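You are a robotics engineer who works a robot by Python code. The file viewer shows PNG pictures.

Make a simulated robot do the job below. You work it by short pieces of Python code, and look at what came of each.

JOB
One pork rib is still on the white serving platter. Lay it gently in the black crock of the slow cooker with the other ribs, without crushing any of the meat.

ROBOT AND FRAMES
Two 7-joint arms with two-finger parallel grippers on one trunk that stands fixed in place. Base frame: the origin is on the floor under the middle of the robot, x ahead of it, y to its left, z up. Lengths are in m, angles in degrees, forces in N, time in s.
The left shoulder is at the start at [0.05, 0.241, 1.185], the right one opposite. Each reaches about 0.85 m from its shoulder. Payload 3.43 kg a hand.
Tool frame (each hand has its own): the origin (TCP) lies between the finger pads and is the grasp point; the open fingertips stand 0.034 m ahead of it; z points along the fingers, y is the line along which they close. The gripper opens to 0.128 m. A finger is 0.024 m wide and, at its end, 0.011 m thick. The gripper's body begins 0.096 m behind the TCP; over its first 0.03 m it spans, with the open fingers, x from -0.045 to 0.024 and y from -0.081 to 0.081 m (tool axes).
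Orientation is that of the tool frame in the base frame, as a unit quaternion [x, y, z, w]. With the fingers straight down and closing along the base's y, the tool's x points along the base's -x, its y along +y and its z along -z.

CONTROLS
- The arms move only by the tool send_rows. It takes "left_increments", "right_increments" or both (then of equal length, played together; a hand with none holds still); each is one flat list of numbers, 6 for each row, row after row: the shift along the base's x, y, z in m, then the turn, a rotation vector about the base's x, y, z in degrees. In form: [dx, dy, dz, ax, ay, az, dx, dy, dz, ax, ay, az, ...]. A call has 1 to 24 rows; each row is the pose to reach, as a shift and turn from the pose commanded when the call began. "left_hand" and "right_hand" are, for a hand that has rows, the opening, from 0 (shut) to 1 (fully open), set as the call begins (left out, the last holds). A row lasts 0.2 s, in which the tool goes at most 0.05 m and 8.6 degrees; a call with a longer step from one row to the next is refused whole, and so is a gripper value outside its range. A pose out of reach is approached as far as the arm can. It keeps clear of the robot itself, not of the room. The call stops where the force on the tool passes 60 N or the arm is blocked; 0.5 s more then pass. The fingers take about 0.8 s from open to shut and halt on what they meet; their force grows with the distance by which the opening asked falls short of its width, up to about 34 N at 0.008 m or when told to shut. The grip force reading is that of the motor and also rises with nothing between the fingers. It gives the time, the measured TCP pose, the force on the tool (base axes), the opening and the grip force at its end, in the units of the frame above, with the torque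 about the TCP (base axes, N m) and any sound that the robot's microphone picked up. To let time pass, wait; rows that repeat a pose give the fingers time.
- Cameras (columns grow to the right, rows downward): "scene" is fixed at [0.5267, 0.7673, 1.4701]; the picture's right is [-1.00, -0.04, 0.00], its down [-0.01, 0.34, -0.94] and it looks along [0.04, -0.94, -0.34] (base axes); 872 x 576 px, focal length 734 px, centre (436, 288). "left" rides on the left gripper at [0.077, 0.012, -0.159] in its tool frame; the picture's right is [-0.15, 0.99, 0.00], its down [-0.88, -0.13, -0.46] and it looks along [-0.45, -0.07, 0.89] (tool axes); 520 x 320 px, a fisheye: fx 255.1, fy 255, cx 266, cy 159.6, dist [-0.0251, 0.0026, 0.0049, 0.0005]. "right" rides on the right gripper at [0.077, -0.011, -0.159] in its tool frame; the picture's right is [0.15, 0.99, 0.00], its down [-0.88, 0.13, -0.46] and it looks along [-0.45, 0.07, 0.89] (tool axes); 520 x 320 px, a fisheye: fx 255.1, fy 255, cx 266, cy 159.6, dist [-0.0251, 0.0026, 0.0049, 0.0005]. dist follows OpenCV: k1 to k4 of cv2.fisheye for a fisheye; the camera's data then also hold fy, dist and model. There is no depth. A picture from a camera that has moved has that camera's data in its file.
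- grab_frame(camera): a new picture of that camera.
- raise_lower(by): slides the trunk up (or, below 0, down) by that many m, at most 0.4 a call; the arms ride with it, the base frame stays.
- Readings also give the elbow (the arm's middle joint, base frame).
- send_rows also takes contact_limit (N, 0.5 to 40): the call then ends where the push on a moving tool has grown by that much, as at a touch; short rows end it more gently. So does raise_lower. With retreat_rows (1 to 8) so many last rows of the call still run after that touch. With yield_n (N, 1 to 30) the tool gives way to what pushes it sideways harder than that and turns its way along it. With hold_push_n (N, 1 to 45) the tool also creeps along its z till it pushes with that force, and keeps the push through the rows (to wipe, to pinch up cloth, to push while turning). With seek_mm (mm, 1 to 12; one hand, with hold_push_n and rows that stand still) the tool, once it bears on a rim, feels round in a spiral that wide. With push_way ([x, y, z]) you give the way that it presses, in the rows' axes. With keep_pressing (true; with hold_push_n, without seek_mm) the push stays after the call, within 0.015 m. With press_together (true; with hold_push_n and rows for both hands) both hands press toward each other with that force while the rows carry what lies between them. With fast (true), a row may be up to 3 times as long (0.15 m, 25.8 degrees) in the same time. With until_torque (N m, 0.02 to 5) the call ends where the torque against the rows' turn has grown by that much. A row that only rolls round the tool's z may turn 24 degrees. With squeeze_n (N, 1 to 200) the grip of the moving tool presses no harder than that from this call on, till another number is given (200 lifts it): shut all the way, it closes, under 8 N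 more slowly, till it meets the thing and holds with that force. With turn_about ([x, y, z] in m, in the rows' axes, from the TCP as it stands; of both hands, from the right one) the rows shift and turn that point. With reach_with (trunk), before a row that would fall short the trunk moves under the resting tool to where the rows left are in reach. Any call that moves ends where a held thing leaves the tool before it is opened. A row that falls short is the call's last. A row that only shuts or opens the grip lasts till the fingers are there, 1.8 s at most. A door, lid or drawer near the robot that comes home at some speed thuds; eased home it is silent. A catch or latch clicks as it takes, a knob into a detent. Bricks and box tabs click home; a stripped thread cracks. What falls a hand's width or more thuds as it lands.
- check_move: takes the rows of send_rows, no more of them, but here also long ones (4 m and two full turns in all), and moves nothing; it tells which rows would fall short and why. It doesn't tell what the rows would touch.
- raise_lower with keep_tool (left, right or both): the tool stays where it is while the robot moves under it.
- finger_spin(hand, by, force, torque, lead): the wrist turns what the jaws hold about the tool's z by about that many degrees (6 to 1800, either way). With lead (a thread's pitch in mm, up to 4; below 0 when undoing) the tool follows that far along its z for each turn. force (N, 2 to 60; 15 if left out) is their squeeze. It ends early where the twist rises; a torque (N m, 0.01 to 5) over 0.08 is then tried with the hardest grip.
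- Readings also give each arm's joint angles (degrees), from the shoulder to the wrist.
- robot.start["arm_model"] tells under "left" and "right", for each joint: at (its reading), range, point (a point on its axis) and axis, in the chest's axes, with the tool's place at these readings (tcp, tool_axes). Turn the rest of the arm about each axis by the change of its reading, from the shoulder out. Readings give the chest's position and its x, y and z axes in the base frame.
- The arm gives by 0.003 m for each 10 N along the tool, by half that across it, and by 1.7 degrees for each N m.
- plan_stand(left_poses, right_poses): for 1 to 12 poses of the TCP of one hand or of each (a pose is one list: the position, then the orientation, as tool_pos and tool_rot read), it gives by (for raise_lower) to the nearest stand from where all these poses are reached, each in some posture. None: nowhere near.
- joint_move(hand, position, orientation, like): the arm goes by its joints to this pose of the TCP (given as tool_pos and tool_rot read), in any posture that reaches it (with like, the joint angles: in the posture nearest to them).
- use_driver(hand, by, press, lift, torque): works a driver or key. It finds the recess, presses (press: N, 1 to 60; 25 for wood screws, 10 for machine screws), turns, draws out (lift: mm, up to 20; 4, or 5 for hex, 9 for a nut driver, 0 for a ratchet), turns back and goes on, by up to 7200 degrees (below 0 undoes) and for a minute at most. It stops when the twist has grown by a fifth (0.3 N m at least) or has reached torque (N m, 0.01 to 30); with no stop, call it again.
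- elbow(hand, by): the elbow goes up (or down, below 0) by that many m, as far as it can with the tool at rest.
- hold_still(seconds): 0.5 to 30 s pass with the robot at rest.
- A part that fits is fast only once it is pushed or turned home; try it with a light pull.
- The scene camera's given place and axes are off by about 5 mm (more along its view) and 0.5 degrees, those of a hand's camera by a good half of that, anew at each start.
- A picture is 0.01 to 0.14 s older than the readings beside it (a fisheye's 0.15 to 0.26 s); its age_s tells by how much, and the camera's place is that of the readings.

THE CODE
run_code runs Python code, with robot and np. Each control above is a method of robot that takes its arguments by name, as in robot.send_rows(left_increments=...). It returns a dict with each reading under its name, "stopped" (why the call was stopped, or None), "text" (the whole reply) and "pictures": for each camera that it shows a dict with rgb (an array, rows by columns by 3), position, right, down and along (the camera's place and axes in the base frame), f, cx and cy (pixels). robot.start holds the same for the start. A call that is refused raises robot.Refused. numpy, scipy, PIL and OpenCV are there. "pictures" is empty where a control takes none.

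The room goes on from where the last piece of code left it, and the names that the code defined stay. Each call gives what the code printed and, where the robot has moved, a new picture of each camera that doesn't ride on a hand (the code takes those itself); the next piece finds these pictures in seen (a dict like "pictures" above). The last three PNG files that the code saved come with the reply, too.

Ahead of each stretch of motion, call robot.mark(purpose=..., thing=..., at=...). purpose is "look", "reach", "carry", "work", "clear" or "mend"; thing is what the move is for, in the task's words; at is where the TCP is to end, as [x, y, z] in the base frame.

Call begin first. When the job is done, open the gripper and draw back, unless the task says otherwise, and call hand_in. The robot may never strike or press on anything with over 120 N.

Request:
begin()

```text
The code runs in /workdir/runs/start0.
clock: 0.0
left_tool_pos: [0.3397, 0.1516, 1.3666]
left_tool_rot: [0.001, 1.0, 0.001, 0.0]
left_wrist_force: [0.5, -0.1, -0.3]
left_moment: [0.01, 0.0, 0.0]
left_grip_width: 0.128
left_finger_force: 0.1
left_joint angles: [160.8, 21.9, -117.3, 72.0, -30.0, 115.2, -132.3]
left_elbow: [0.1546, 0.3392, 1.4574]
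right_tool_pos: [0.3432, -0.1435, 1.3041]
right_tool_rot: [0.0, 1.0, 0.0, 0.001]
right_wrist_force: [0.6, 0.6, 0.2]
right_moment: [0.0, 0.0, 0.02]
right_grip_width: 0.128
right_finger_force: 0.2
right_joint angles: [140.7, 30.7, -90.4, 86.8, -44.8, 115.2, -113.3]
right_elbow: [0.2248, -0.3827, 1.3979]
trunk travel left (down, up): [-0.356, 0.045]
chest position: [0.0, -0.0005, 1.1837]
chest axes: [[1.0, 0.0, 0.0], [0.0, 1.0, 0.0], [0.0, 0.0, 1.0]]
at 0 s; pictures: scene
```

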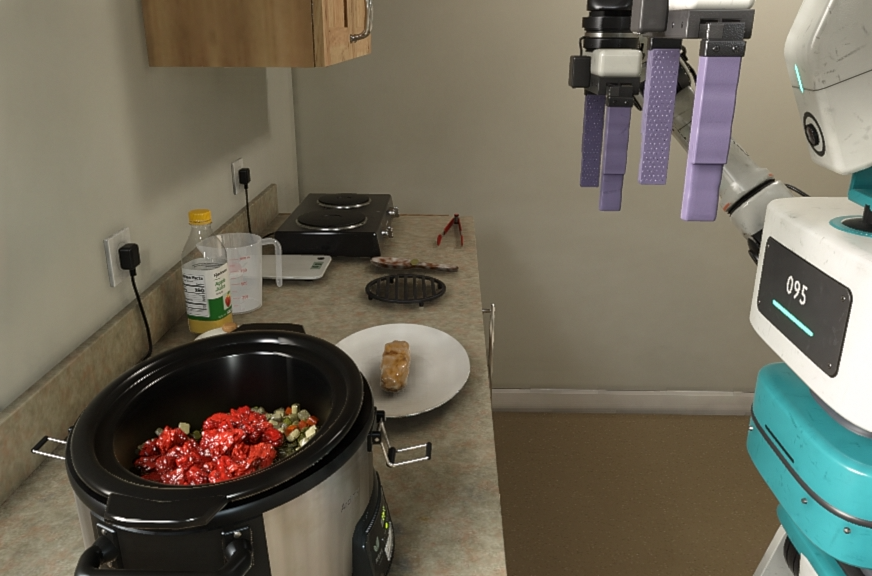

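```python
from PIL import Image
print(robot.start.keys())
for k,v in robot.start.items():
    if k not in('pictures','text'): print(k,v)
pics={}
for c in ['scene','left','right']:
    r=robot.grab_frame(camera=c)
    p=r['pictures'][c]; pics[c]=p
    print({k:v for k,v in p.items() if k!='rgb'})
    im=Image.fromarray(p['rgb']); im.resize((im.width*2,im.height*2),Image.LANCZOS).save(f'{c}0.png')
```

```text
dict_keys(['stopped', 'text', 'clock', 'left_tool_pos', 'left_tool_rot', 'left_wrist_force', 'left_moment', 'left_grip_width', 'left_finger_force', 'left_joint angles', 'left_elbow', 'right_tool_pos', 'right_tool_rot', 'right_wrist_force', 'right_moment', 'right_grip_width', 'right_finger_force', 'right_joint angles', 'right_elbow', 'trunk travel left (down, up)', 'chest position', 'chest axes', 'pictures', 'arm_model'])
stopped None
clock 0.0
left_tool_pos [0.3397, 0.1516, 1.3666]
left_tool_rot [0.001, 1.0, 0.001, 0.0]
left_wrist_force [0.5, -0.1, -0.3]
left_moment [0.01, 0.0, 0.0]
left_grip_width 0.128
left_finger_force 0.1
left_joint angles [160.8, 21.9, -117.3, 72.0, -30.0, 115.2, -132.3]
left_elbow [0.1546, 0.3392, 1.4574]
right_tool_pos [0.3432, -0.1435, 1.3041]
right_tool_rot [0.0, 1.0, 0.0, 0.001]
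right_wrist_force [0.6, 0.6, 0.2]
right_moment [0.0, 0.0, 0.02]
right_grip_width 0.128
right_finger_force 0.2
right_joint angles [140.7, 30.7, -90.4, 86.8, -44.8, 115.2, -113.3]
right_elbow [0.2248, -0.3827, 1.3979]
trunk travel left (down, up) [-0.356, 0.045]
chest position [0.0, -0.0005, 1.1837]
chest axes [[1.0, 0.0, 0.0], [0.0, 1.0, 0.0], [0.0, 0.0, 1.0]]
arm_model {'left': {'at': [160.84, 21.88, -117.26, 71.96, -30.05, 115.16, -132.27], 'range': [[-66.0, 170.0], [-23.0, 147.0], [-147.0, 147.0], [2.0, 144.0], [-164.0, 164.0], [-115.0, 115.0], [-172.0, 172.0]], 'point': [[0.05, 0.1767, 0.0], [0.05, 0.2411, 0.0], [0.0783, 0.2758, 0.0815], [0.1553, 0.3402, 0.275], [0.2162, 0.2882, 0.3315], [0.3404, 0.1517, 0.4185], [0.3405, 0.1517, 0.3635]], 'axis': [[0.0, -1.0, 0.0], [-0.9446, 0.0, 0.3283], [-0.3046, -0.3727, -0.8765], [0.7837, 0.425, -0.4531], [-0.6091, 0.6689, -0.4261], [0.7394, 0.6732, -0.0001], [-0.0006, 0.0009, 1.0]], 'slides': [False, False, False, False, False, False, False], 'tcp': [0.3406, 0.1515, 0.1825], 'tool_axes': [[-1.0, -0.0008, -0.0006], [-0.0008, 1.0, -0.0009], [0.0006, -0.0009, -1.0]]}, 'right': {'at': [140.66, 30.68, -90.35, 86.77, -44.78, 115.16, -113.28], 'range': [[-66.0, 170.0], [-23.0, 147.0], [-147.0, 147.0], [2.0, 144.0], [-164.0, 164.0], [-115.0, 115.0], [-172.0, 172.0]], 'point': [[0.05, -0.1768, 0.0], [0.05, -0.2412, 0.0], [0.1007, -0.2886, 0.0619], [0.2256, -0.3821, 0.214], [0.2705, -0.3136, 0.2679], [0.3436, -0.1443, 0.3551], [0.3437, -0.1442, 0.3001]], 'axis': [[0.0, -1.0, 0.0], [0.7734, 0.0, -0.634], [0.5452, -0.5102, 0.6651], [-0.7714, 0.0053, 0.6364], [0.3584, 0.8299, 0.4276], [-0.9179, 0.3967, -0.0005], [0.0015, 0.0023, -1.0]], 'slides': [False, False, False, False, False, False, False], 'tcp': [0.344, -0.1438, 0.1191], 'tool_axes':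 [[-1.0, 0.0017, -0.0015], [0.0017, 1.0, 0.0023], [0.0015, 0.0023, -1.0]]}}
{'position': array([0.5267, 0.7673, 1.4701]), 'right': array([-0.9992, -0.0404,  0.    ]), 'down': array([-0.0136,  0.3375, -0.9412]), 'along': array([ 0.038 , -0.9405, -0.3378]), 'f': 734.3, 'cx': 436.0, 'cy': 288.0, 'age_s': 0.11}
{'position': array([0.2641, 0.163 , 1.5268]), 'right': array([ 0.1452,  0.9894, -0.0016]), 'down': array([ 0.8803, -0.1285,  0.4568]), 'along': array([ 0.4517, -0.0677, -0.8896]), 'f': 255.1, 'cx': 266.0, 'cy': 159.6, 'fy': 255.0, 'dist': array([-0.0251,  0.0026,  0.0049,  0.0005]), 'model': 'fisheye', 'age_s': 0.192}
{'position': array([ 0.2674, -0.155 ,  1.4625]), 'right': array([-1.454e-01,  9.894e-01,  1.000e-04]), 'down': array([0.8794, 0.1292, 0.4583]), 'along': array([ 0.4535,  0.0668, -0.8888]), 'f': 255.1, 'cx': 266.0, 'cy': 159.6, 'fy': 255.0, 'dist': array([-0.0251,  0.0026,  0.0049,  0.0005]), 'model': 'fisheye', 'age_s': 0.235}
at 0 s; pictures: scene0.png, left0.png, right0.png
```

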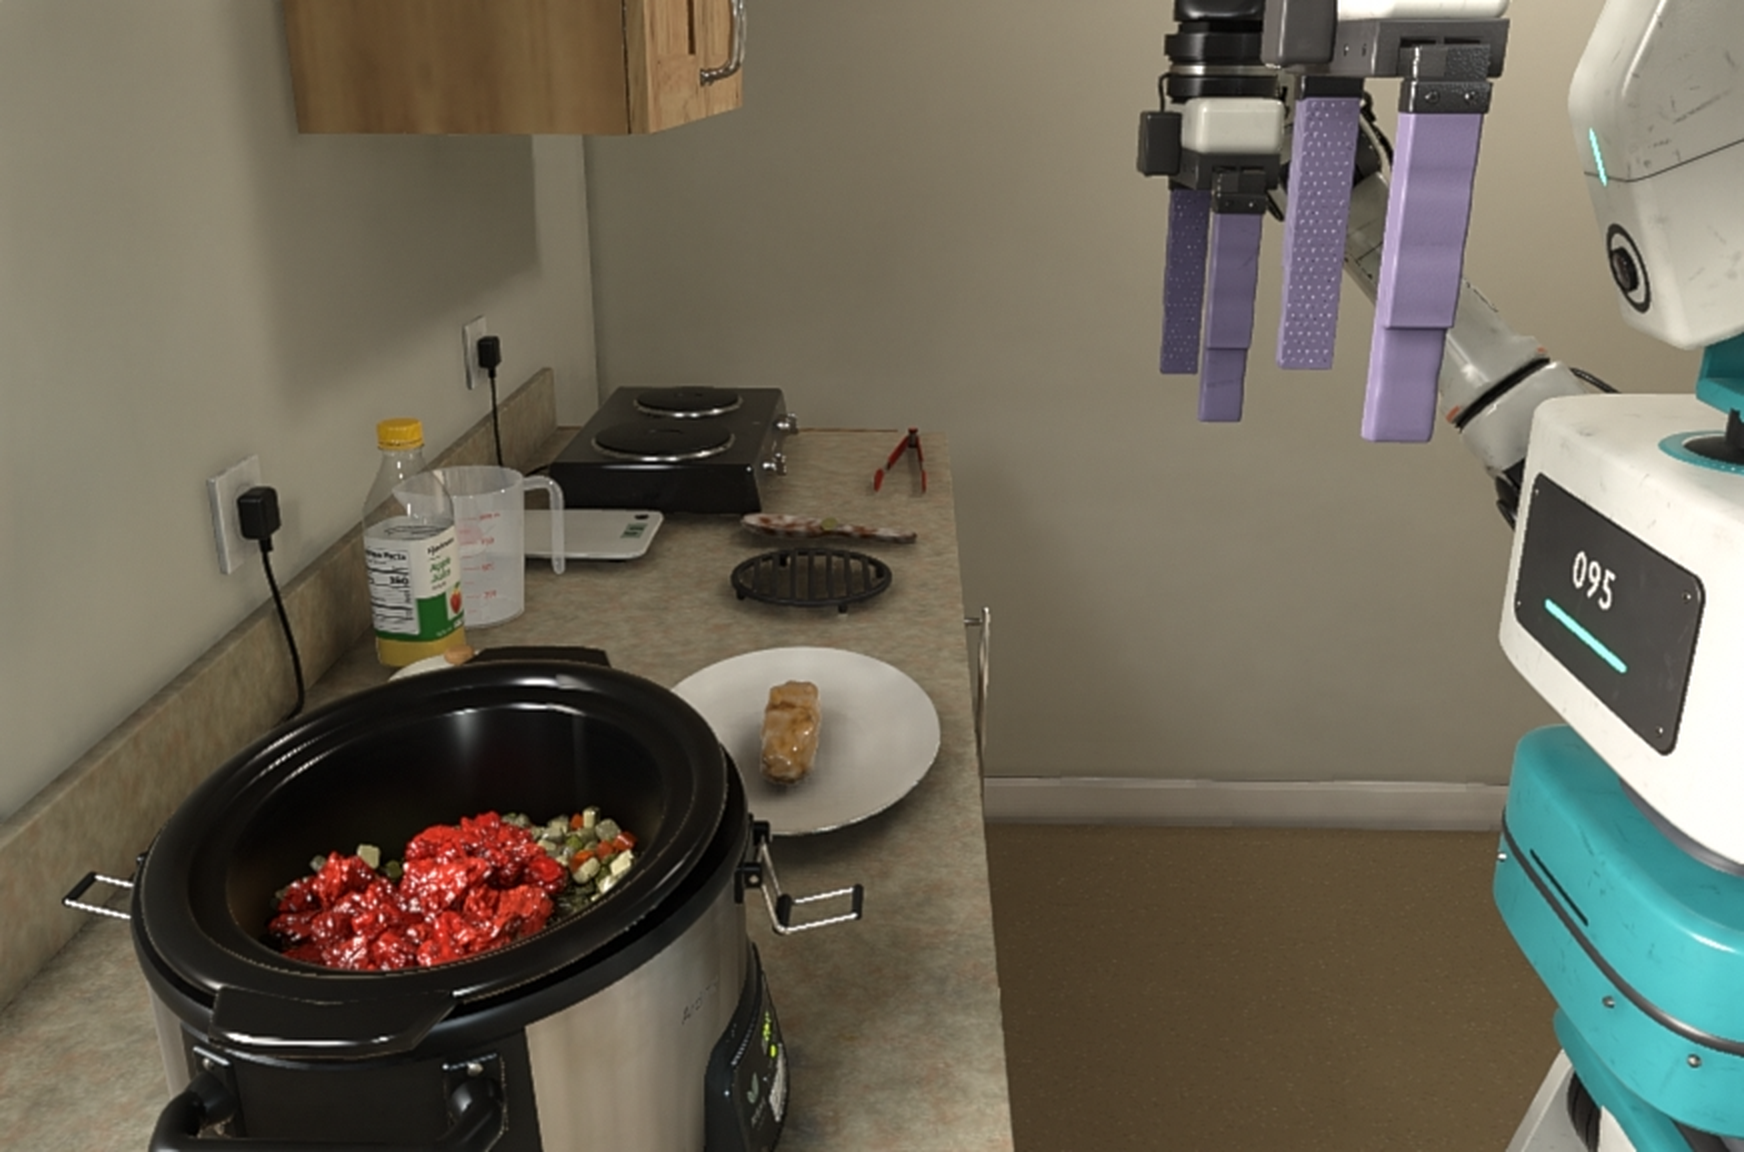

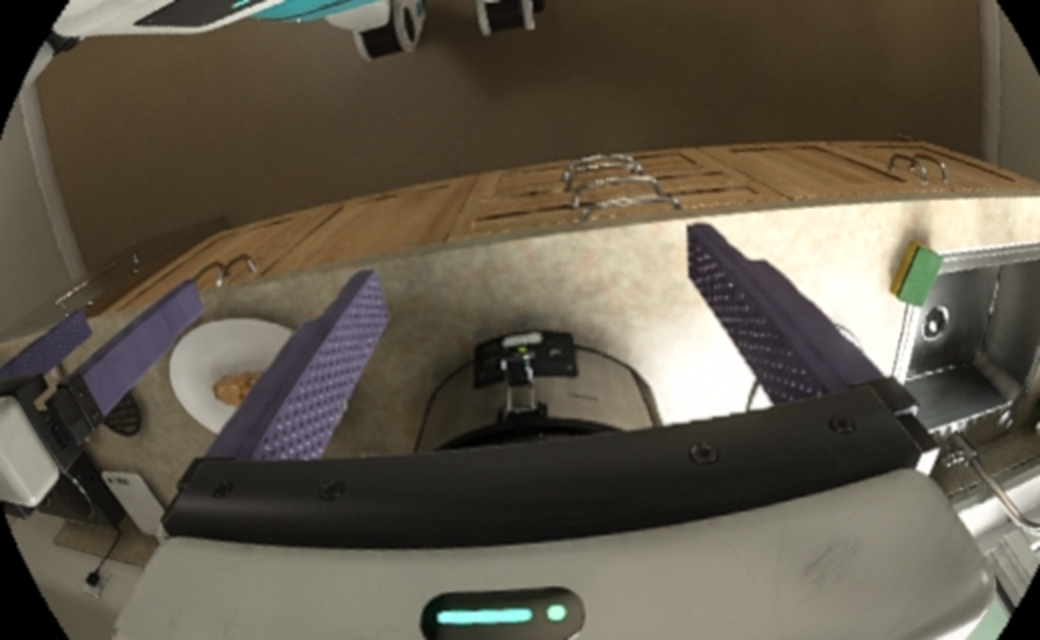

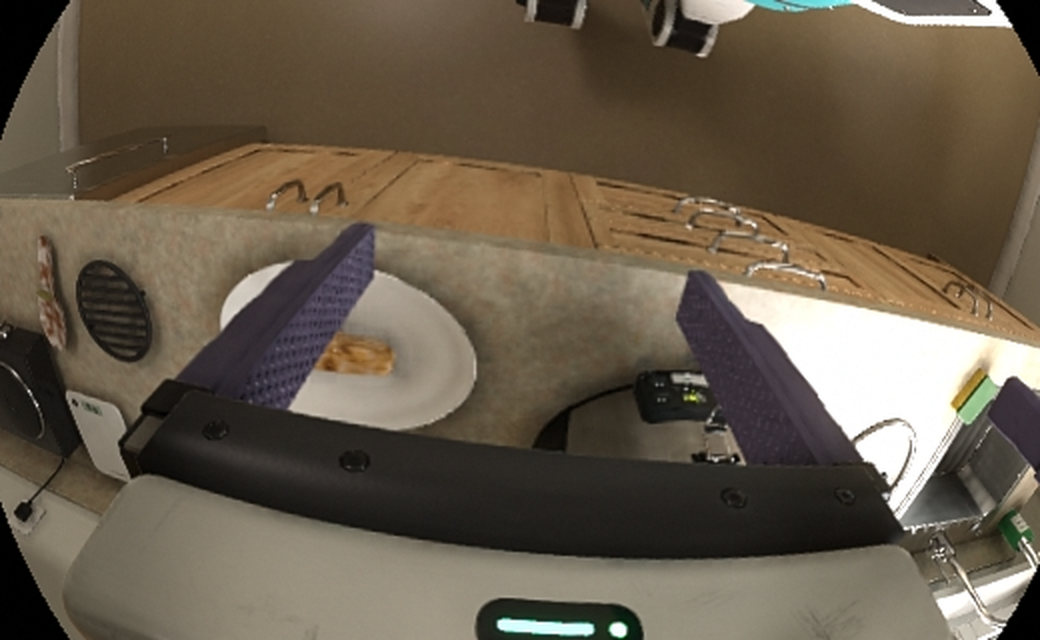

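```python
import cv2
from PIL import ImageDraw
from scipy.spatial.transform import Rotation as Rot
def ray(p,u,v):
    if p.get('model')=='fisheye':
        K=np.array([[p['f'],0,p['cx']],[0,p['fy'],p['cy']],[0,0,1]])
        xy=cv2.fisheye.undistortPoints(np.array([[[u,v]]],float),K,np.array(p['dist'],float))[0,0]
    else:
        xy=np.array([(u-p['cx'])/p['f'],(v-p['cy'])/p['f']])
    d=xy[0]*np.array(p['right'])+xy[1]*np.array(p['down'])+np.array(p['along'])
    return np.array(p['position']),d/np.linalg.norm(d)
def proj(p,X):
    X=np.atleast_2d(X)-np.array(p['position'])
    c=np.stack([X@p['right'],X@p['down'],X@p['along']],1)
    if p.get('model')=='fisheye':
        r=np.hypot(c[:,0],c[:,1]); th=np.arctan2(r,c[:,2]); k=p['dist']
        td=th*(1+k[0]*th**2+k[1]*th**4+k[2]*th**6+k[3]*th**8)
        s=td/np.maximum(r,1e-9)
        return np.stack([p['cx']+p['f']*s*c[:,0],p['cy']+p['fy']*s*c[:,1]],1)
    return np.stack([p['cx']+p['f']*c[:,0]/c[:,2],p['cy']+p['f']*c[:,1]/c[:,2]],1)
def atz(p,u,v,z):
    o,d=ray(p,u,v); return o+d*(z-o[2])/d[2]
def tri(obs):
    A=np.zeros((3,3));b=np.zeros(3); rs=[ray(*o) for o in obs]
    for o,d in rs:
        M=np.eye(3)-np.outer(d,d);A+=M;b+=M@o
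    X=np.linalg.solve(A,b)
    return X,[round(float(np.linalg.norm(np.cross(X-o,d))),4) for o,d in rs]
def crop(p,box,s,name,step=10,pts=None,gamma=1.0):
    a=p['rgb']
    if gamma!=1: a=(255*(a/255.)**gamma).astype(np.uint8)
    im=Image.fromarray(a).crop(box); im=im.resize((im.width*s,im.height*s),Image.BICUBIC)
    d=ImageDraw.Draw(im)
    for x in range((box[0]//step+1)*step,box[2],step):
        X=(x-box[0]+.5)*s; d.line([(X,0),(X,8)],fill='yellow'); d.text((X-8,9),str(x),fill='yellow')
    for y in range((box[1]//step+1)*step,box[3],step):
        Y=(y-box[1]+.5)*s; d.line([(0,Y),(8,Y)],fill='yellow'); d.text((10,Y-5),str(y),fill='yellow')
    if pts is not None:
        for u,v in pts:
            X=(u-box[0]+.5)*s;Y=(v-box[1]+.5)*s; d.ellipse([X-2,Y-2,X+2,Y+2],fill='cyan')
    im.save(name)
crop(pics['scene'],(325,310,485,430),7,'a.png')
crop(pics['right'],(100,115,250,225),7,'b.png')
crop(pics['left'],(70,145,170,225),10,'c.png')
```

```text
at 0 s; pictures: a.png, b.png, c.png
```

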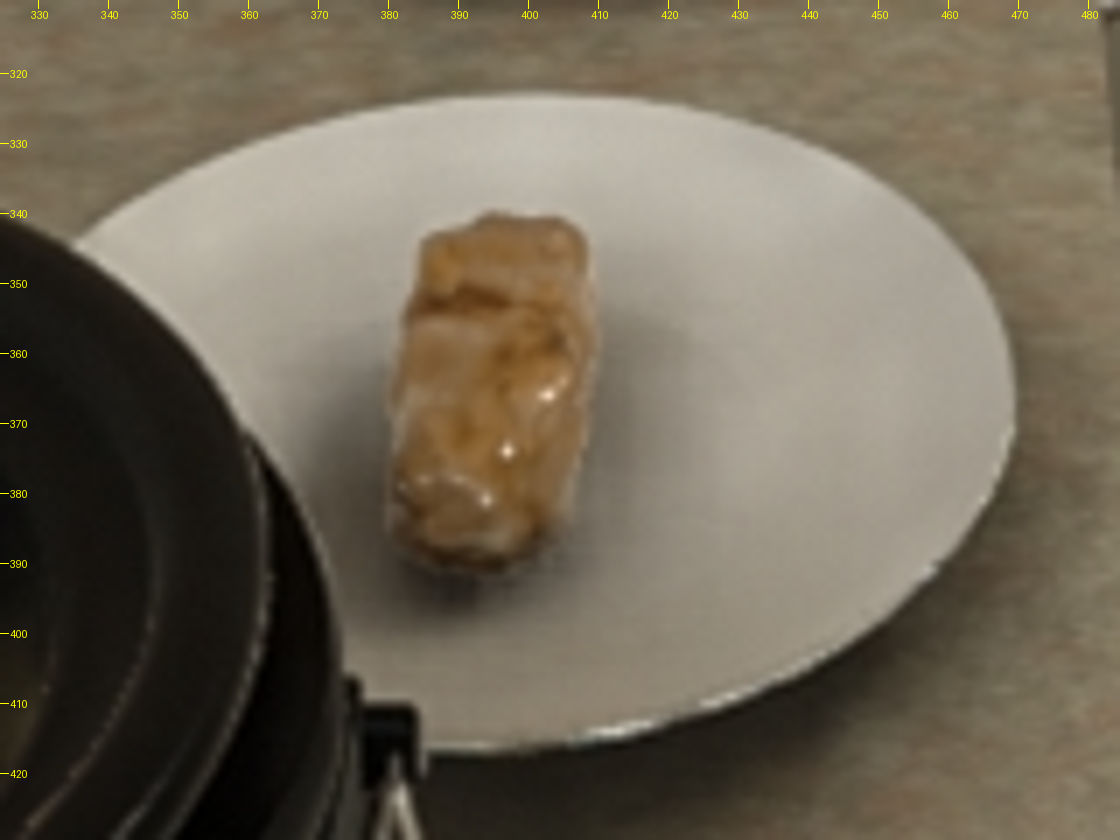

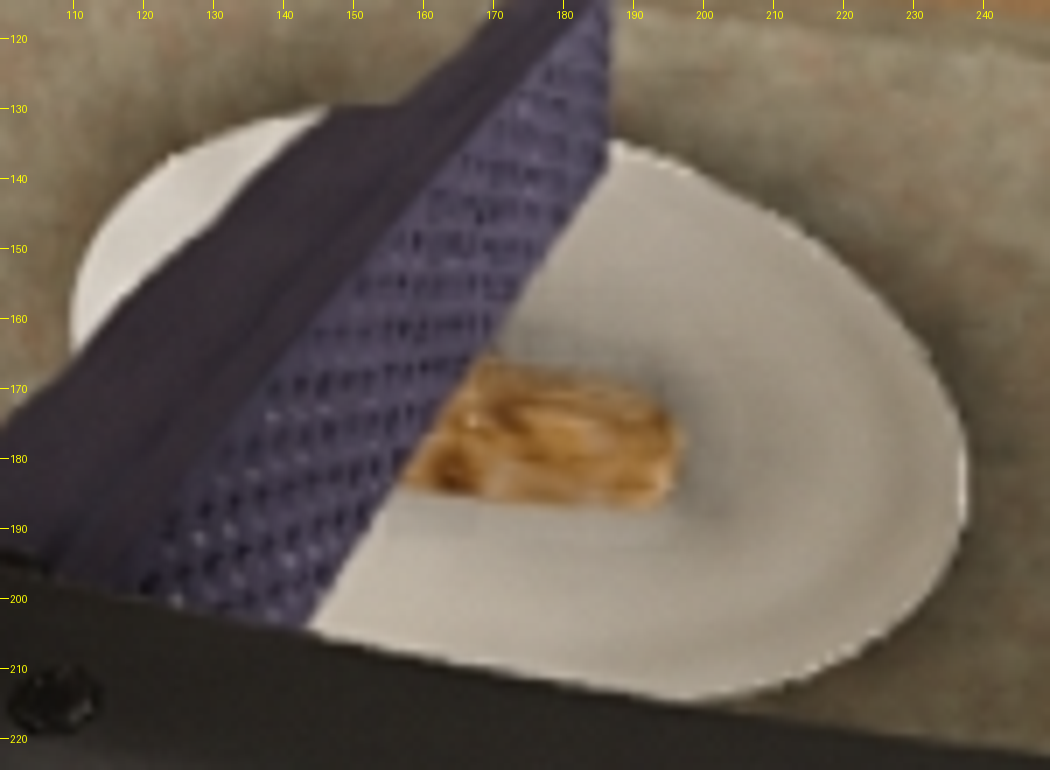

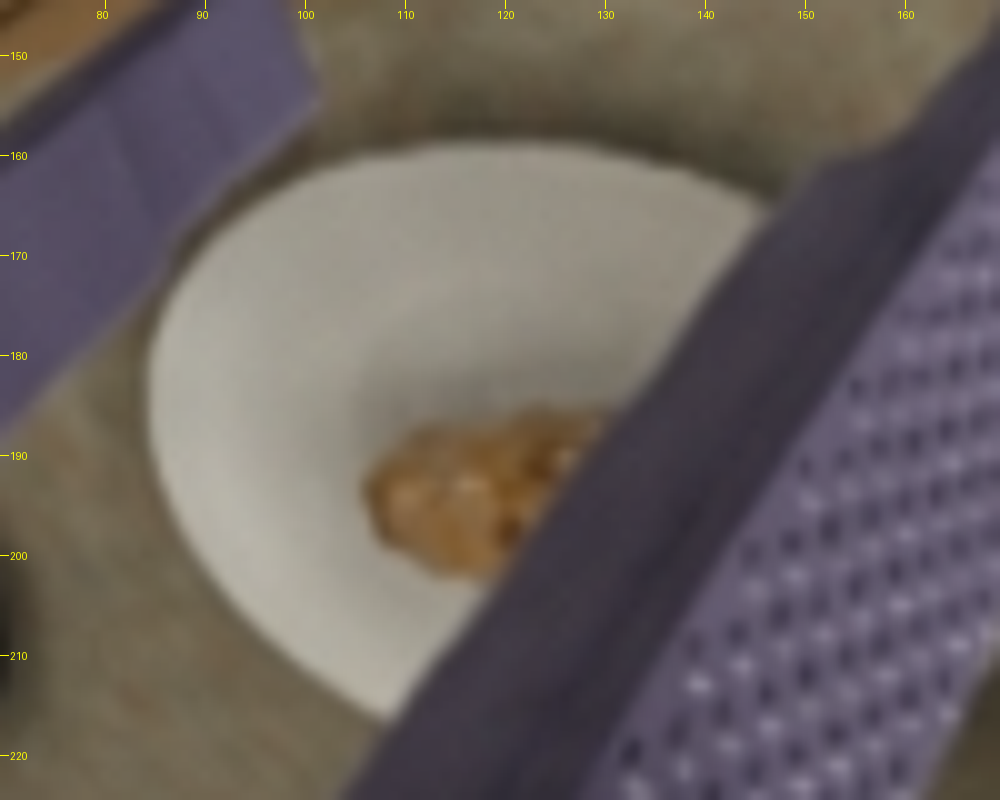

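```python
from scipy.optimize import least_squares
S,L,R=pics['scene'],pics['left'],pics['right']
def c2p(box,s,pts): return [(box[0]+x/s-.5,box[1]+y/s-.5) for x,y in pts]
ps=c2p((325,310),7,[(80,242),(200,163),(350,110),(540,90),(700,110),(850,172),(970,275),(1016,400),(985,510),(900,600),(750,690),(600,742),(450,755)])
pr=c2p((100,115),7,[(320,108),(200,143),(110,218),(72,320),(620,141),(750,203),(880,300),(950,400),(968,480),(930,590),(830,668),(680,700),(500,678),(320,630)][:-2])
pl=c2p((70,145),10,[(760,205),(650,160),(520,140),(350,160),(220,235),(155,340),(155,480),(230,610),(380,715)])
def ellres(q,obs):
    cx,cy,z,a,b,t=q; out=[]
    for p,pts in obs:
        for u,v in pts:
            X=atz(p,u,v,z); dx,dy=X[0]-cx,X[1]-cy
            e1=dx*np.cos(t)+dy*np.sin(t); e2=-dx*np.sin(t)+dy*np.cos(t)
            out.append((np.hypot(e1/a,e2/b)-1)*np.sqrt(a*b))
    return out
f=least_squares(ellres,[.62,-.25,.95,.11,.15,0],args=([(S,ps),(R,pr),(L,pl)],))
print(f.x,np.round(f.fun,4))
print('dark spot',tri([(S,391,352),(R,164,182),(L,120.5,198)]))
print('near end',tri([(S,392,385),(R,196.5,180)]))
print('far end',tri([(S,397,341),(L,107,196)]))
crop(S,(20,310,450,576),4,'a.png',step=20,gamma=.7)
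crop(R,(250,165,400,245),7,'b.png',gamma=.7)
crop(L,(195,155,345,235),7,'c.png',gamma=.7)
```

```text
[ 0.63402844 -0.3651095   0.92440596  0.12953558  0.18370289  0.04553679] [ 0.0047  0.0054  0.0054  0.0027 -0.002  -0.0094 -0.0129 -0.0129 -0.0129
 -0.0137 -0.0107 -0.0049 -0.0025  0.0079  0.0066  0.0024 -0.0021  0.0077
  0.0058  0.0063  0.0065  0.0061  0.0041  0.0017 -0.0061  0.0028  0.0054
  0.0059  0.0062  0.0054  0.004   0.0019 -0.0025 -0.0122]
dark spot (array([ 0.64142903, -0.37189157,  0.93848956]), [0.0096, 0.005, 0.0072])
near end (array([ 0.6349226 , -0.28439381,  0.92179299]), [0.0063, 0.0063])
far end (array([ 0.64096883, -0.45228868,  0.92224291]), [0.0085, 0.0085])
at 0 s; pictures: a.png, b.png, c.png
```

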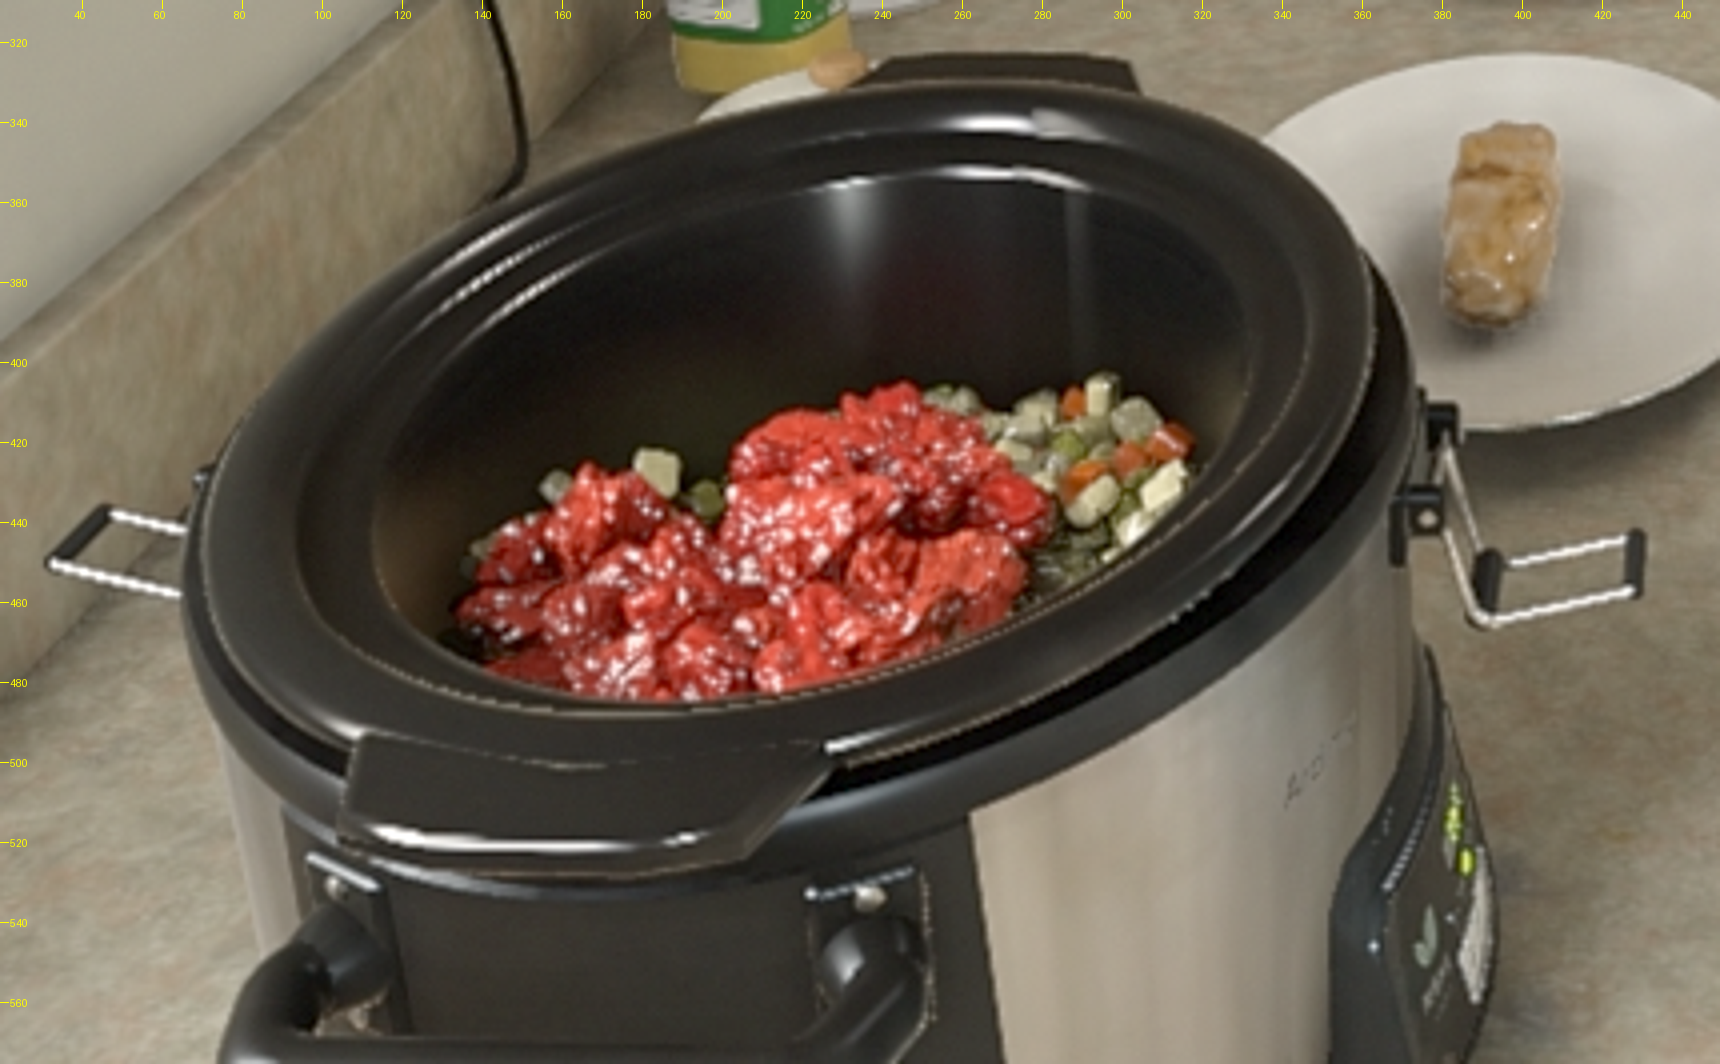

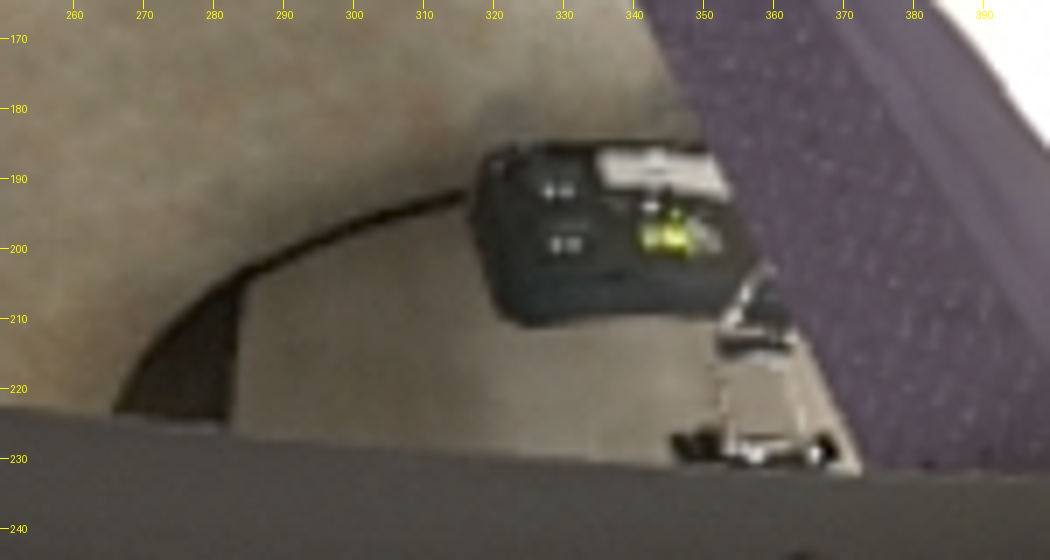

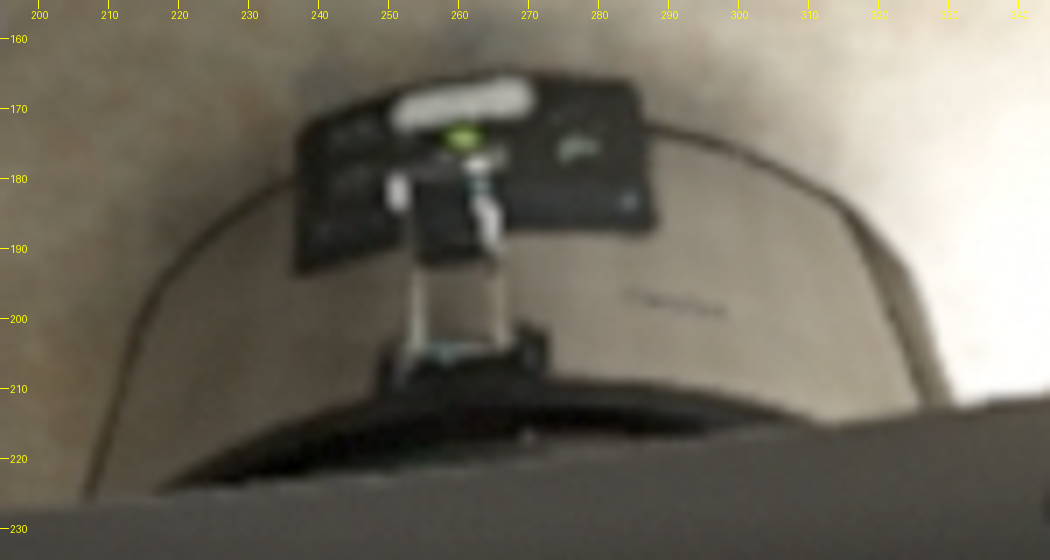

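```python
def tips(pos,rot,w):
    Rm=Rot.from_quat(rot).as_matrix(); out=[]
    for sy in(-1,1):
        for t in(0,.011):
            for sx in(-1,1):
                out.append(np.array(pos)+Rm@np.array([sx*.012,sy*(w/2+t),.034]))
    return np.array(out)
st=robot.start
TL=tips(st['left_tool_pos'],st['left_tool_rot'],.128);TR=tips(st['right_tool_pos'],st['right_tool_rot'],.128)
print(np.round(proj(S,TL),1),np.round(proj(S,TR),1))
crop(S,(565,150,735,235),9,'a.png',pts=np.vstack([proj(S,TL),proj(S,TR)]))
crop(R,(150,95,390,185),6,'b.png',pts=proj(R,TR),gamma=.7)
crop(L,(150,95,390,185),6,'c.png',pts=proj(L,TL),gamma=.7)
print(np.round(proj(R,TR),1),np.round(proj(L,TL),1))
```

```text
[[654.9 182.6]
 [681.2 182.8]
 [652.1 180.3]
 [678.  180.5]
 [695.  216.3]
 [727.  216.7]
 [699.3 219.9]
 [731.9 220.3]] [[594.2 184. ]
 [612.4 184.2]
 [592.9 182.4]
 [610.9 182.5]
 [612.  206.4]
 [632.7 206.7]
 [613.8 208.7]
 [634.8 208.9]]
[[189.1 138.6]
 [190.1 111.5]
 [177.  137.1]
 [177.4 110.2]
 [337.1 158.3]
 [344.3 133. ]
 [348.5 159.9]
 [356.  135. ]] [[195.8 157.2]
 [188.8 132. ]
 [184.5 158.8]
 [177.1 134. ]
 [342.8 138.2]
 [342.  111.2]
 [354.9 136.7]
 [354.5 110. ]]
at 0 s; pictures: a.png, b.png, c.png
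```

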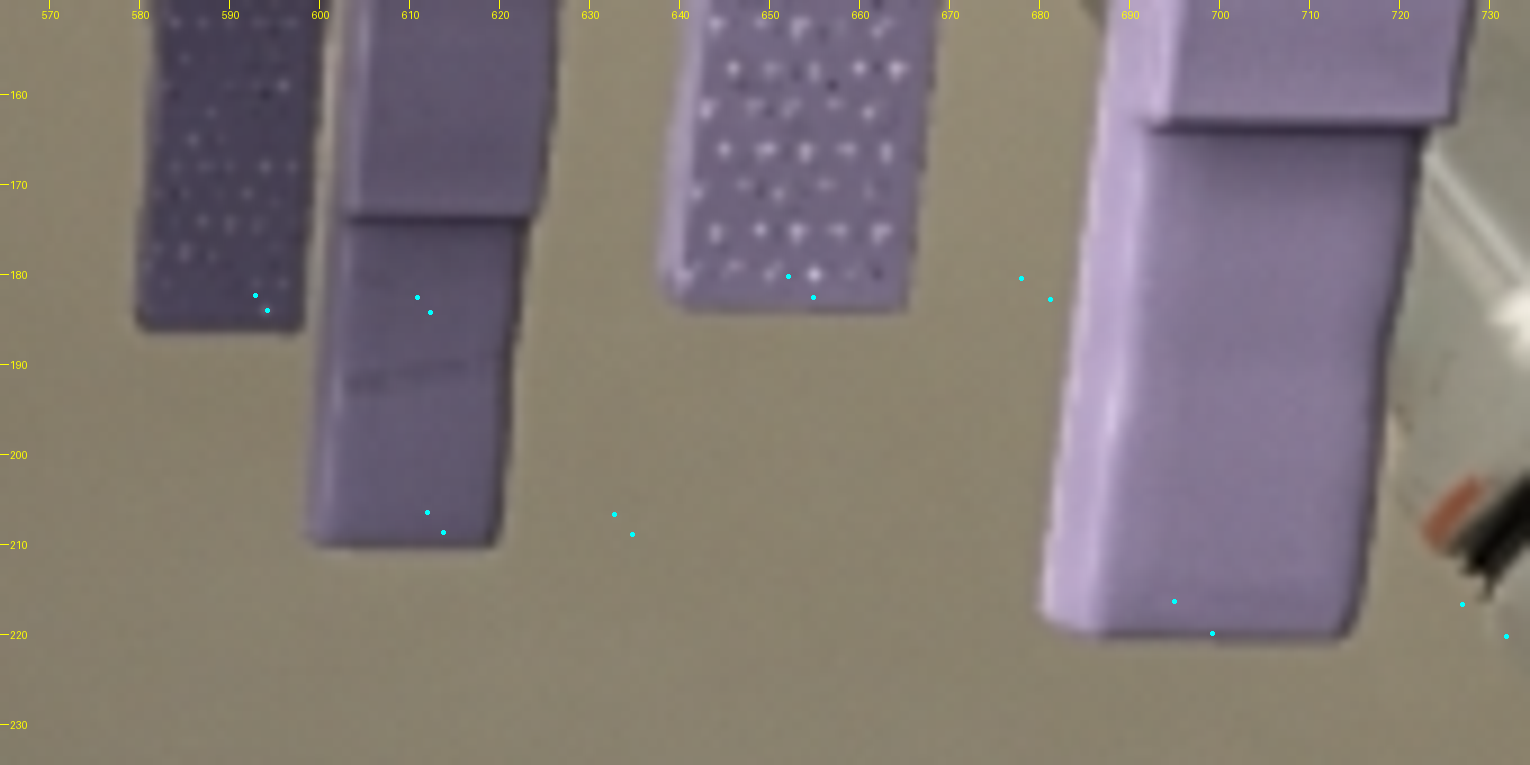

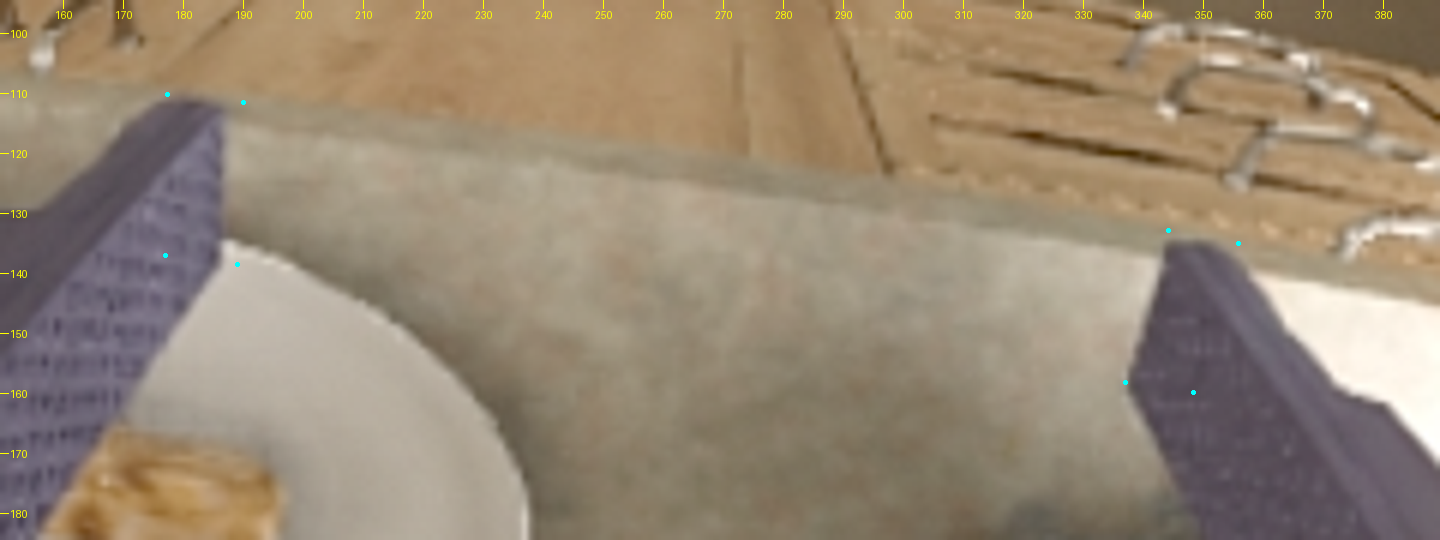

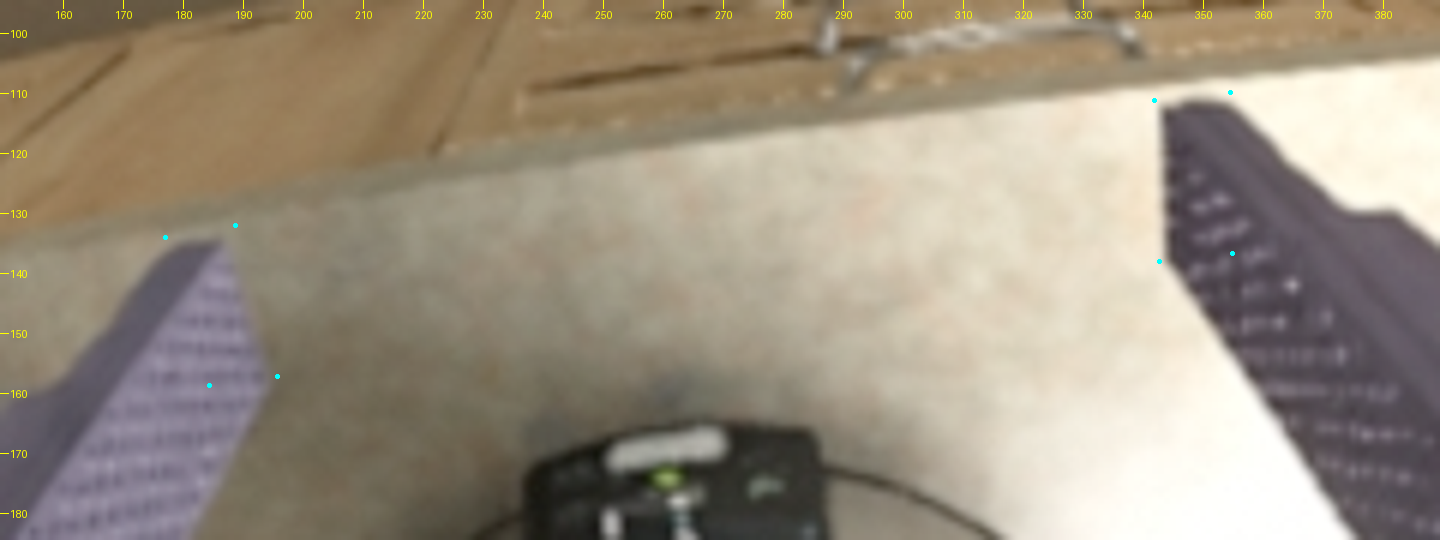

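```python
def adj(p,q):
    # q: rotation (rad, camera axes), translation (camera axes)
    B=np.stack([p['right'],p['down'],p['along']],1)
    B2=B@Rot.from_rotvec(q[:3]).as_matrix()
    o=dict(p); o['right'],o['down'],o['along']=B2.T; o['position']=np.array(p['position'])+B@q[3:6]
    return o
fingS=[((TR[1]+TR[2])/2,(-13.6,2.4)),((TR[4]+TR[7])/2,(-14.3,1.6)),((TL[1]+TL[2])/2,(-15.1,1.7)),((TL[4]+TL[7])/2,(-15.9,.7))]
fingS=[(X,proj(S,X)[0]+np.array(d)) for X,d in fingS]
fingR=[(TR[[0,1,4,5]].mean(0),proj(R,TR[[0,1,4,5]].mean(0))[0]+np.array([-1.4,.5]))]
fingL=[(TL[[0,1,4,5]].mean(0),proj(L,TL[[0,1,4,5]].mean(0))[0]+np.array([-.4,1.0]))]
feat={'dark':[('S',391,352),('R',164,182),('L',120.5,198)],
      'led':[('S',383,514),('R',345,198),('L',260.5,174)],
      'clampknee':[('S',391.5,454.5),('R',357.5,214),('L',259.5,191.5)],
      'hinge':[('S',377.5,426),('R',357.5,228.5),('L',260.5,205.5)]}
def res(x):
    C={'S':adj(S,x[0:6]),'R':adj(R,x[6:12]),'L':adj(L,x[12:18])}
    o=list(x[0:3]/np.radians(.5))+list(x[3:6]/[.005,.005,.01])
    for k in(6,12): o+=list(x[k:k+3]/np.radians(.3))+list(x[k+3:k+6]/.003)
    for k,F in(('S',fingS),('R',fingR),('L',fingL)):
        for X,uv in F: o+=list((proj(C[k],X)[0]-uv)/.7)
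    o+=list(np.array(ellres(x[18:24],[(C['S'],ps),(C['R'],pr),(C['L'],pl)]))/.002)
    for n in('dark','led','hinge'):
        o+=list(np.array(tri_r([(C[k],u,v) for k,u,v in feat[n]]))/.003)
    return o
def tri_r(obs):
    X,_=tri(obs); return np.concatenate([np.cross(X-ray(*o)[0],ray(*o)[1]) for o in obs])
g=least_squares(res,np.r_[np.zeros(18),f.x],x_scale=.01,diff_step=None)
print(np.round(g.x,4),np.round(g.fun,1))
C={'S':adj(S,g.x[0:6]),'R':adj(R,g.x[6:12]),'L':adj(L,g.x[12:18])}
for n in feat: print(n,tri([(C[k],u,v) for k,u,v in feat[n]]))
print('near end',tri([(C['S'],392,385),(C['R'],196.5,180)]))
print('far end',tri([(C['S'],397,341),(C['L'],107,196)]))
```

```text
[ 4.000e-03  1.650e-02 -3.200e-03  1.000e-03  2.800e-03 -2.300e-03
  1.900e-03  1.900e-03 -3.800e-03  8.000e-04  0.000e+00 -7.000e-04
 -1.700e-03  0.000e+00  3.200e-03  2.000e-04 -1.100e-03  6.000e-04
  6.192e-01 -3.531e-01  9.339e-01  1.248e-01  1.816e-01  7.000e-04] [ 0.5  1.9 -0.4  0.2  0.6 -0.2  0.4  0.4 -0.7  0.3  0.  -0.2 -0.3  0.
  0.6  0.1 -0.4  0.2 -0.1 -0.5  0.3  0.2  0.2 -0.1 -0.4  0.2 -0.   0.
  0.1 -0.2 -1.  -0.2  0.6  0.8  0.2 -1.2 -0.6  0.6  0.7 -0.5 -0.7  0.5
  0.2  0.7  0.4 -0.4 -0.4  0.7 -0.3 -0.2 -0.2 -0.2 -0.1  0.9 -0.  -0.9
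  0.4  0.4  0.2 -0.5 -0.7  0.2  1.1 -0.6  0.  -0.1  0.2  0.  -0.5  0.2
  0.   0.5 -0.4 -0.8 -0.4  0.5 -0.3 -0.8 -0.6  0.9  1.7  0.3 -0.1  0.2
 -0.3 -0.5  0.4 -0.1  0.4 -0.7  0.4]
dark (array([ 0.62579129, -0.35956811,  0.95201317]), [0.0006, 0.0015, 0.002])
led (array([0.59497509, 0.09708822, 0.96335897]), [0.003, 0.003, 0.0059])
clampknee (array([0.58608382, 0.10038361, 1.04403871]), [0.0003, 0.0016, 0.0017])
hinge (array([0.60157574, 0.09860003, 1.07604948]), [0.0011, 0.002, 0.0025])
near end (array([ 0.61862312, -0.27726371,  0.93256792]), [0.0007, 0.0007])
far end (array([ 0.61994104, -0.42595132,  0.94167534]), [0.002, 0.002])
at 0 s; pictures: none, as the robot has not moved
```

```python
S2=C['S']
rim=c2p((20,310),4,[(700,128),(850,90),(1000,78),(1140,97),(1265,150),(1350,240),(1375,330),(1345,450),(1235,572),(1050,690),(900,750),(600,800),(340,760),(240,660),(203,540),(240,425),(330,320),(500,205)])
rim=[r for i,r in enumerate(rim) if i not in(11,)]
inner=c2p((20,310),4,[(850,183),(980,172),(1090,185),(1200,255),(1247,370),(1225,480),(375,540),(400,430),(470,335),(600,260),(420,630)])
for z in(1.08,1.09,1.10,1.11,1.12):
    h=least_squares(lambda q:ellres([q[0],q[1],z,*q[2:]],[(S2,rim)]),[.74,.1,.13,.18,0])
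    h2=least_squares(lambda q:ellres([h.x[0],h.x[1],z-.008,*q,h.x[4]],[(S2,inner)]),[.1,.14])
    print(z,np.round(h.x,3),np.round(np.std(h.fun),4),np.round(h2.x,3))
print('clamps',atz(S2,429,451,1.05),atz(S2,39,444,1.05))
print('rim near edge in left', [np.round(atz(C['L'],262,217,z),3) for z in(1.09,1.1,1.11)])
for z in(1.0,1.02,1.04): print(z,[np.round(atz(S2,u,v,z),3) for u,v in[(295,410),(255,410),(183,426),(312,420),(243,407),(220,440),(165,427),(190,475)]])
# cabinet
for y in(-.2,-.4,-.6,-.8):
    o,d=ray(S2,315,67); a=o+d*(y-o[1])/d[1]; o,d=ray(S2,149,66); print(np.round(a,3),np.round(o+d*(y-o[1])/d[1],3))
print('counter',[np.round(atz(S2,u,v,.9),3) for u,v in[(506,570),(474,217),(0,490),(160,345)]])
print('edge',[np.round(atz(C['R'],u,v,.9),3) for u,v in[(250,122),(300,130)]],[np.round(atz(C['L'],u,v,.9),3) for u,v in[(250,119.5),(300,113.5)]])
for z in(.935,.945): print([np.round(atz(S2,u,v,z),3) for u,v in[(380,367),(409.5,363),(384,345),(408,343),(380.5,382),(405,382)]])
R0=Rot.from_quat(st['right_tool_rot'])
for yaw in(90,-90):
  for tilt in(0,15,25):
    q=(Rot.from_euler('y',-tilt,degrees=True)*Rot.from_euler('z',yaw,degrees=True)*R0).as_quat().tolist()
    print(yaw,tilt,robot.plan_stand(right_poses=[[.62,-.352,.95]+q,[.62,-.352,1.18]+q,[.735,.1,1.18]+q,[.735,.1,1.06]+q])['text'])
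```

```text
1.08 [0.77  0.054 0.148 0.198 0.027] 0.0015 [0.114 0.142]
1.09 [0.764 0.072 0.144 0.192 0.027] 0.0015 [0.111 0.138]
1.1 [0.758 0.091 0.14  0.187 0.027] 0.0014 [0.108 0.135]
1.11 [0.751 0.109 0.136 0.182 0.027] 0.0014 [0.105 0.132]
1.12 [0.745 0.127 0.133 0.177 0.027] 0.0014 [0.102 0.128]
clamps [0.54660654 0.10200707 1.05      ] [0.9590608  0.10469649 1.05      ]
rim near edge in left [array([0.626, 0.1  , 1.09 ]), array([0.618, 0.101, 1.1  ]), array([0.609, 0.103, 1.11 ])]
1.0 [array([ 0.726, -0.069,  1.   ]), array([ 0.778, -0.067,  1.   ]), array([ 0.856, -0.023,  1.   ]), array([ 0.699, -0.044,  1.   ]), array([ 0.795, -0.074,  1.   ]), array([0.801, 0.008, 1.   ]), array([ 0.877, -0.02 ,  1.   ]), array([0.811, 0.081, 1.   ])]
1.02 [array([ 0.717, -0.033,  1.02 ]), array([ 0.767, -0.031,  1.02 ]), array([0.842, 0.011, 1.02 ]), array([ 0.692, -0.009,  1.02 ]), array([ 0.784, -0.038,  1.02 ]), array([0.789, 0.04 , 1.02 ]), array([0.862, 0.014, 1.02 ]), array([0.799, 0.111, 1.02 ])]
1.04 [array([0.709, 0.003, 1.04 ]), array([0.756, 0.005, 1.04 ]), array([0.828, 0.045, 1.04 ]), array([0.684, 0.025, 1.04 ]), array([ 0.772, -0.002,  1.04 ]), array([0.777, 0.073, 1.04 ]), array([0.847, 0.048, 1.04 ]), array([0.787, 0.14 , 1.04 ])]
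[ 0.704 -0.2    1.42 ] [ 0.917 -0.2    1.419]
[ 0.741 -0.4    1.41 ] [ 0.998 -0.4    1.409]
[ 0.778 -0.6    1.4  ] [ 1.079 -0.6    1.399]
[ 0.815 -0.8    1.39 ] [ 1.16  -0.8    1.389]
counter [array([0.46 , 0.103, 0.9  ]), array([ 0.459, -1.518,  0.9  ]), array([ 1.105, -0.023,  0.9  ]), array([ 1.074, -0.485,  0.9  ])]
edge [array([ 0.461, -0.162,  0.9  ]), array([ 0.463, -0.043,  0.9  ])] [array([0.461, 0.092, 0.9  ]), array([0.464, 0.222, 0.9  ])]
[array([ 0.643, -0.336,  0.935]), array([ 0.595, -0.354,  0.935]), array([ 0.645, -0.426,  0.935]), array([ 0.602, -0.437,  0.935]), array([ 0.637, -0.281,  0.935]), array([ 0.598, -0.283,  0.935])]
[array([ 0.641, -0.315,  0.945]), array([ 0.593, -0.333,  0.945]), array([ 0.642, -0.404,  0.945]), array([ 0.601, -0.414,  0.945]), array([ 0.635, -0.261,  0.945]), array([ 0.596, -0.263,  0.945])]
90 0 by: None
90 15 by: None
90 25 by: None
-90 0 by: None
-90 15 by: None
-90 25 by: None
at 0 s; pictures: scene
```

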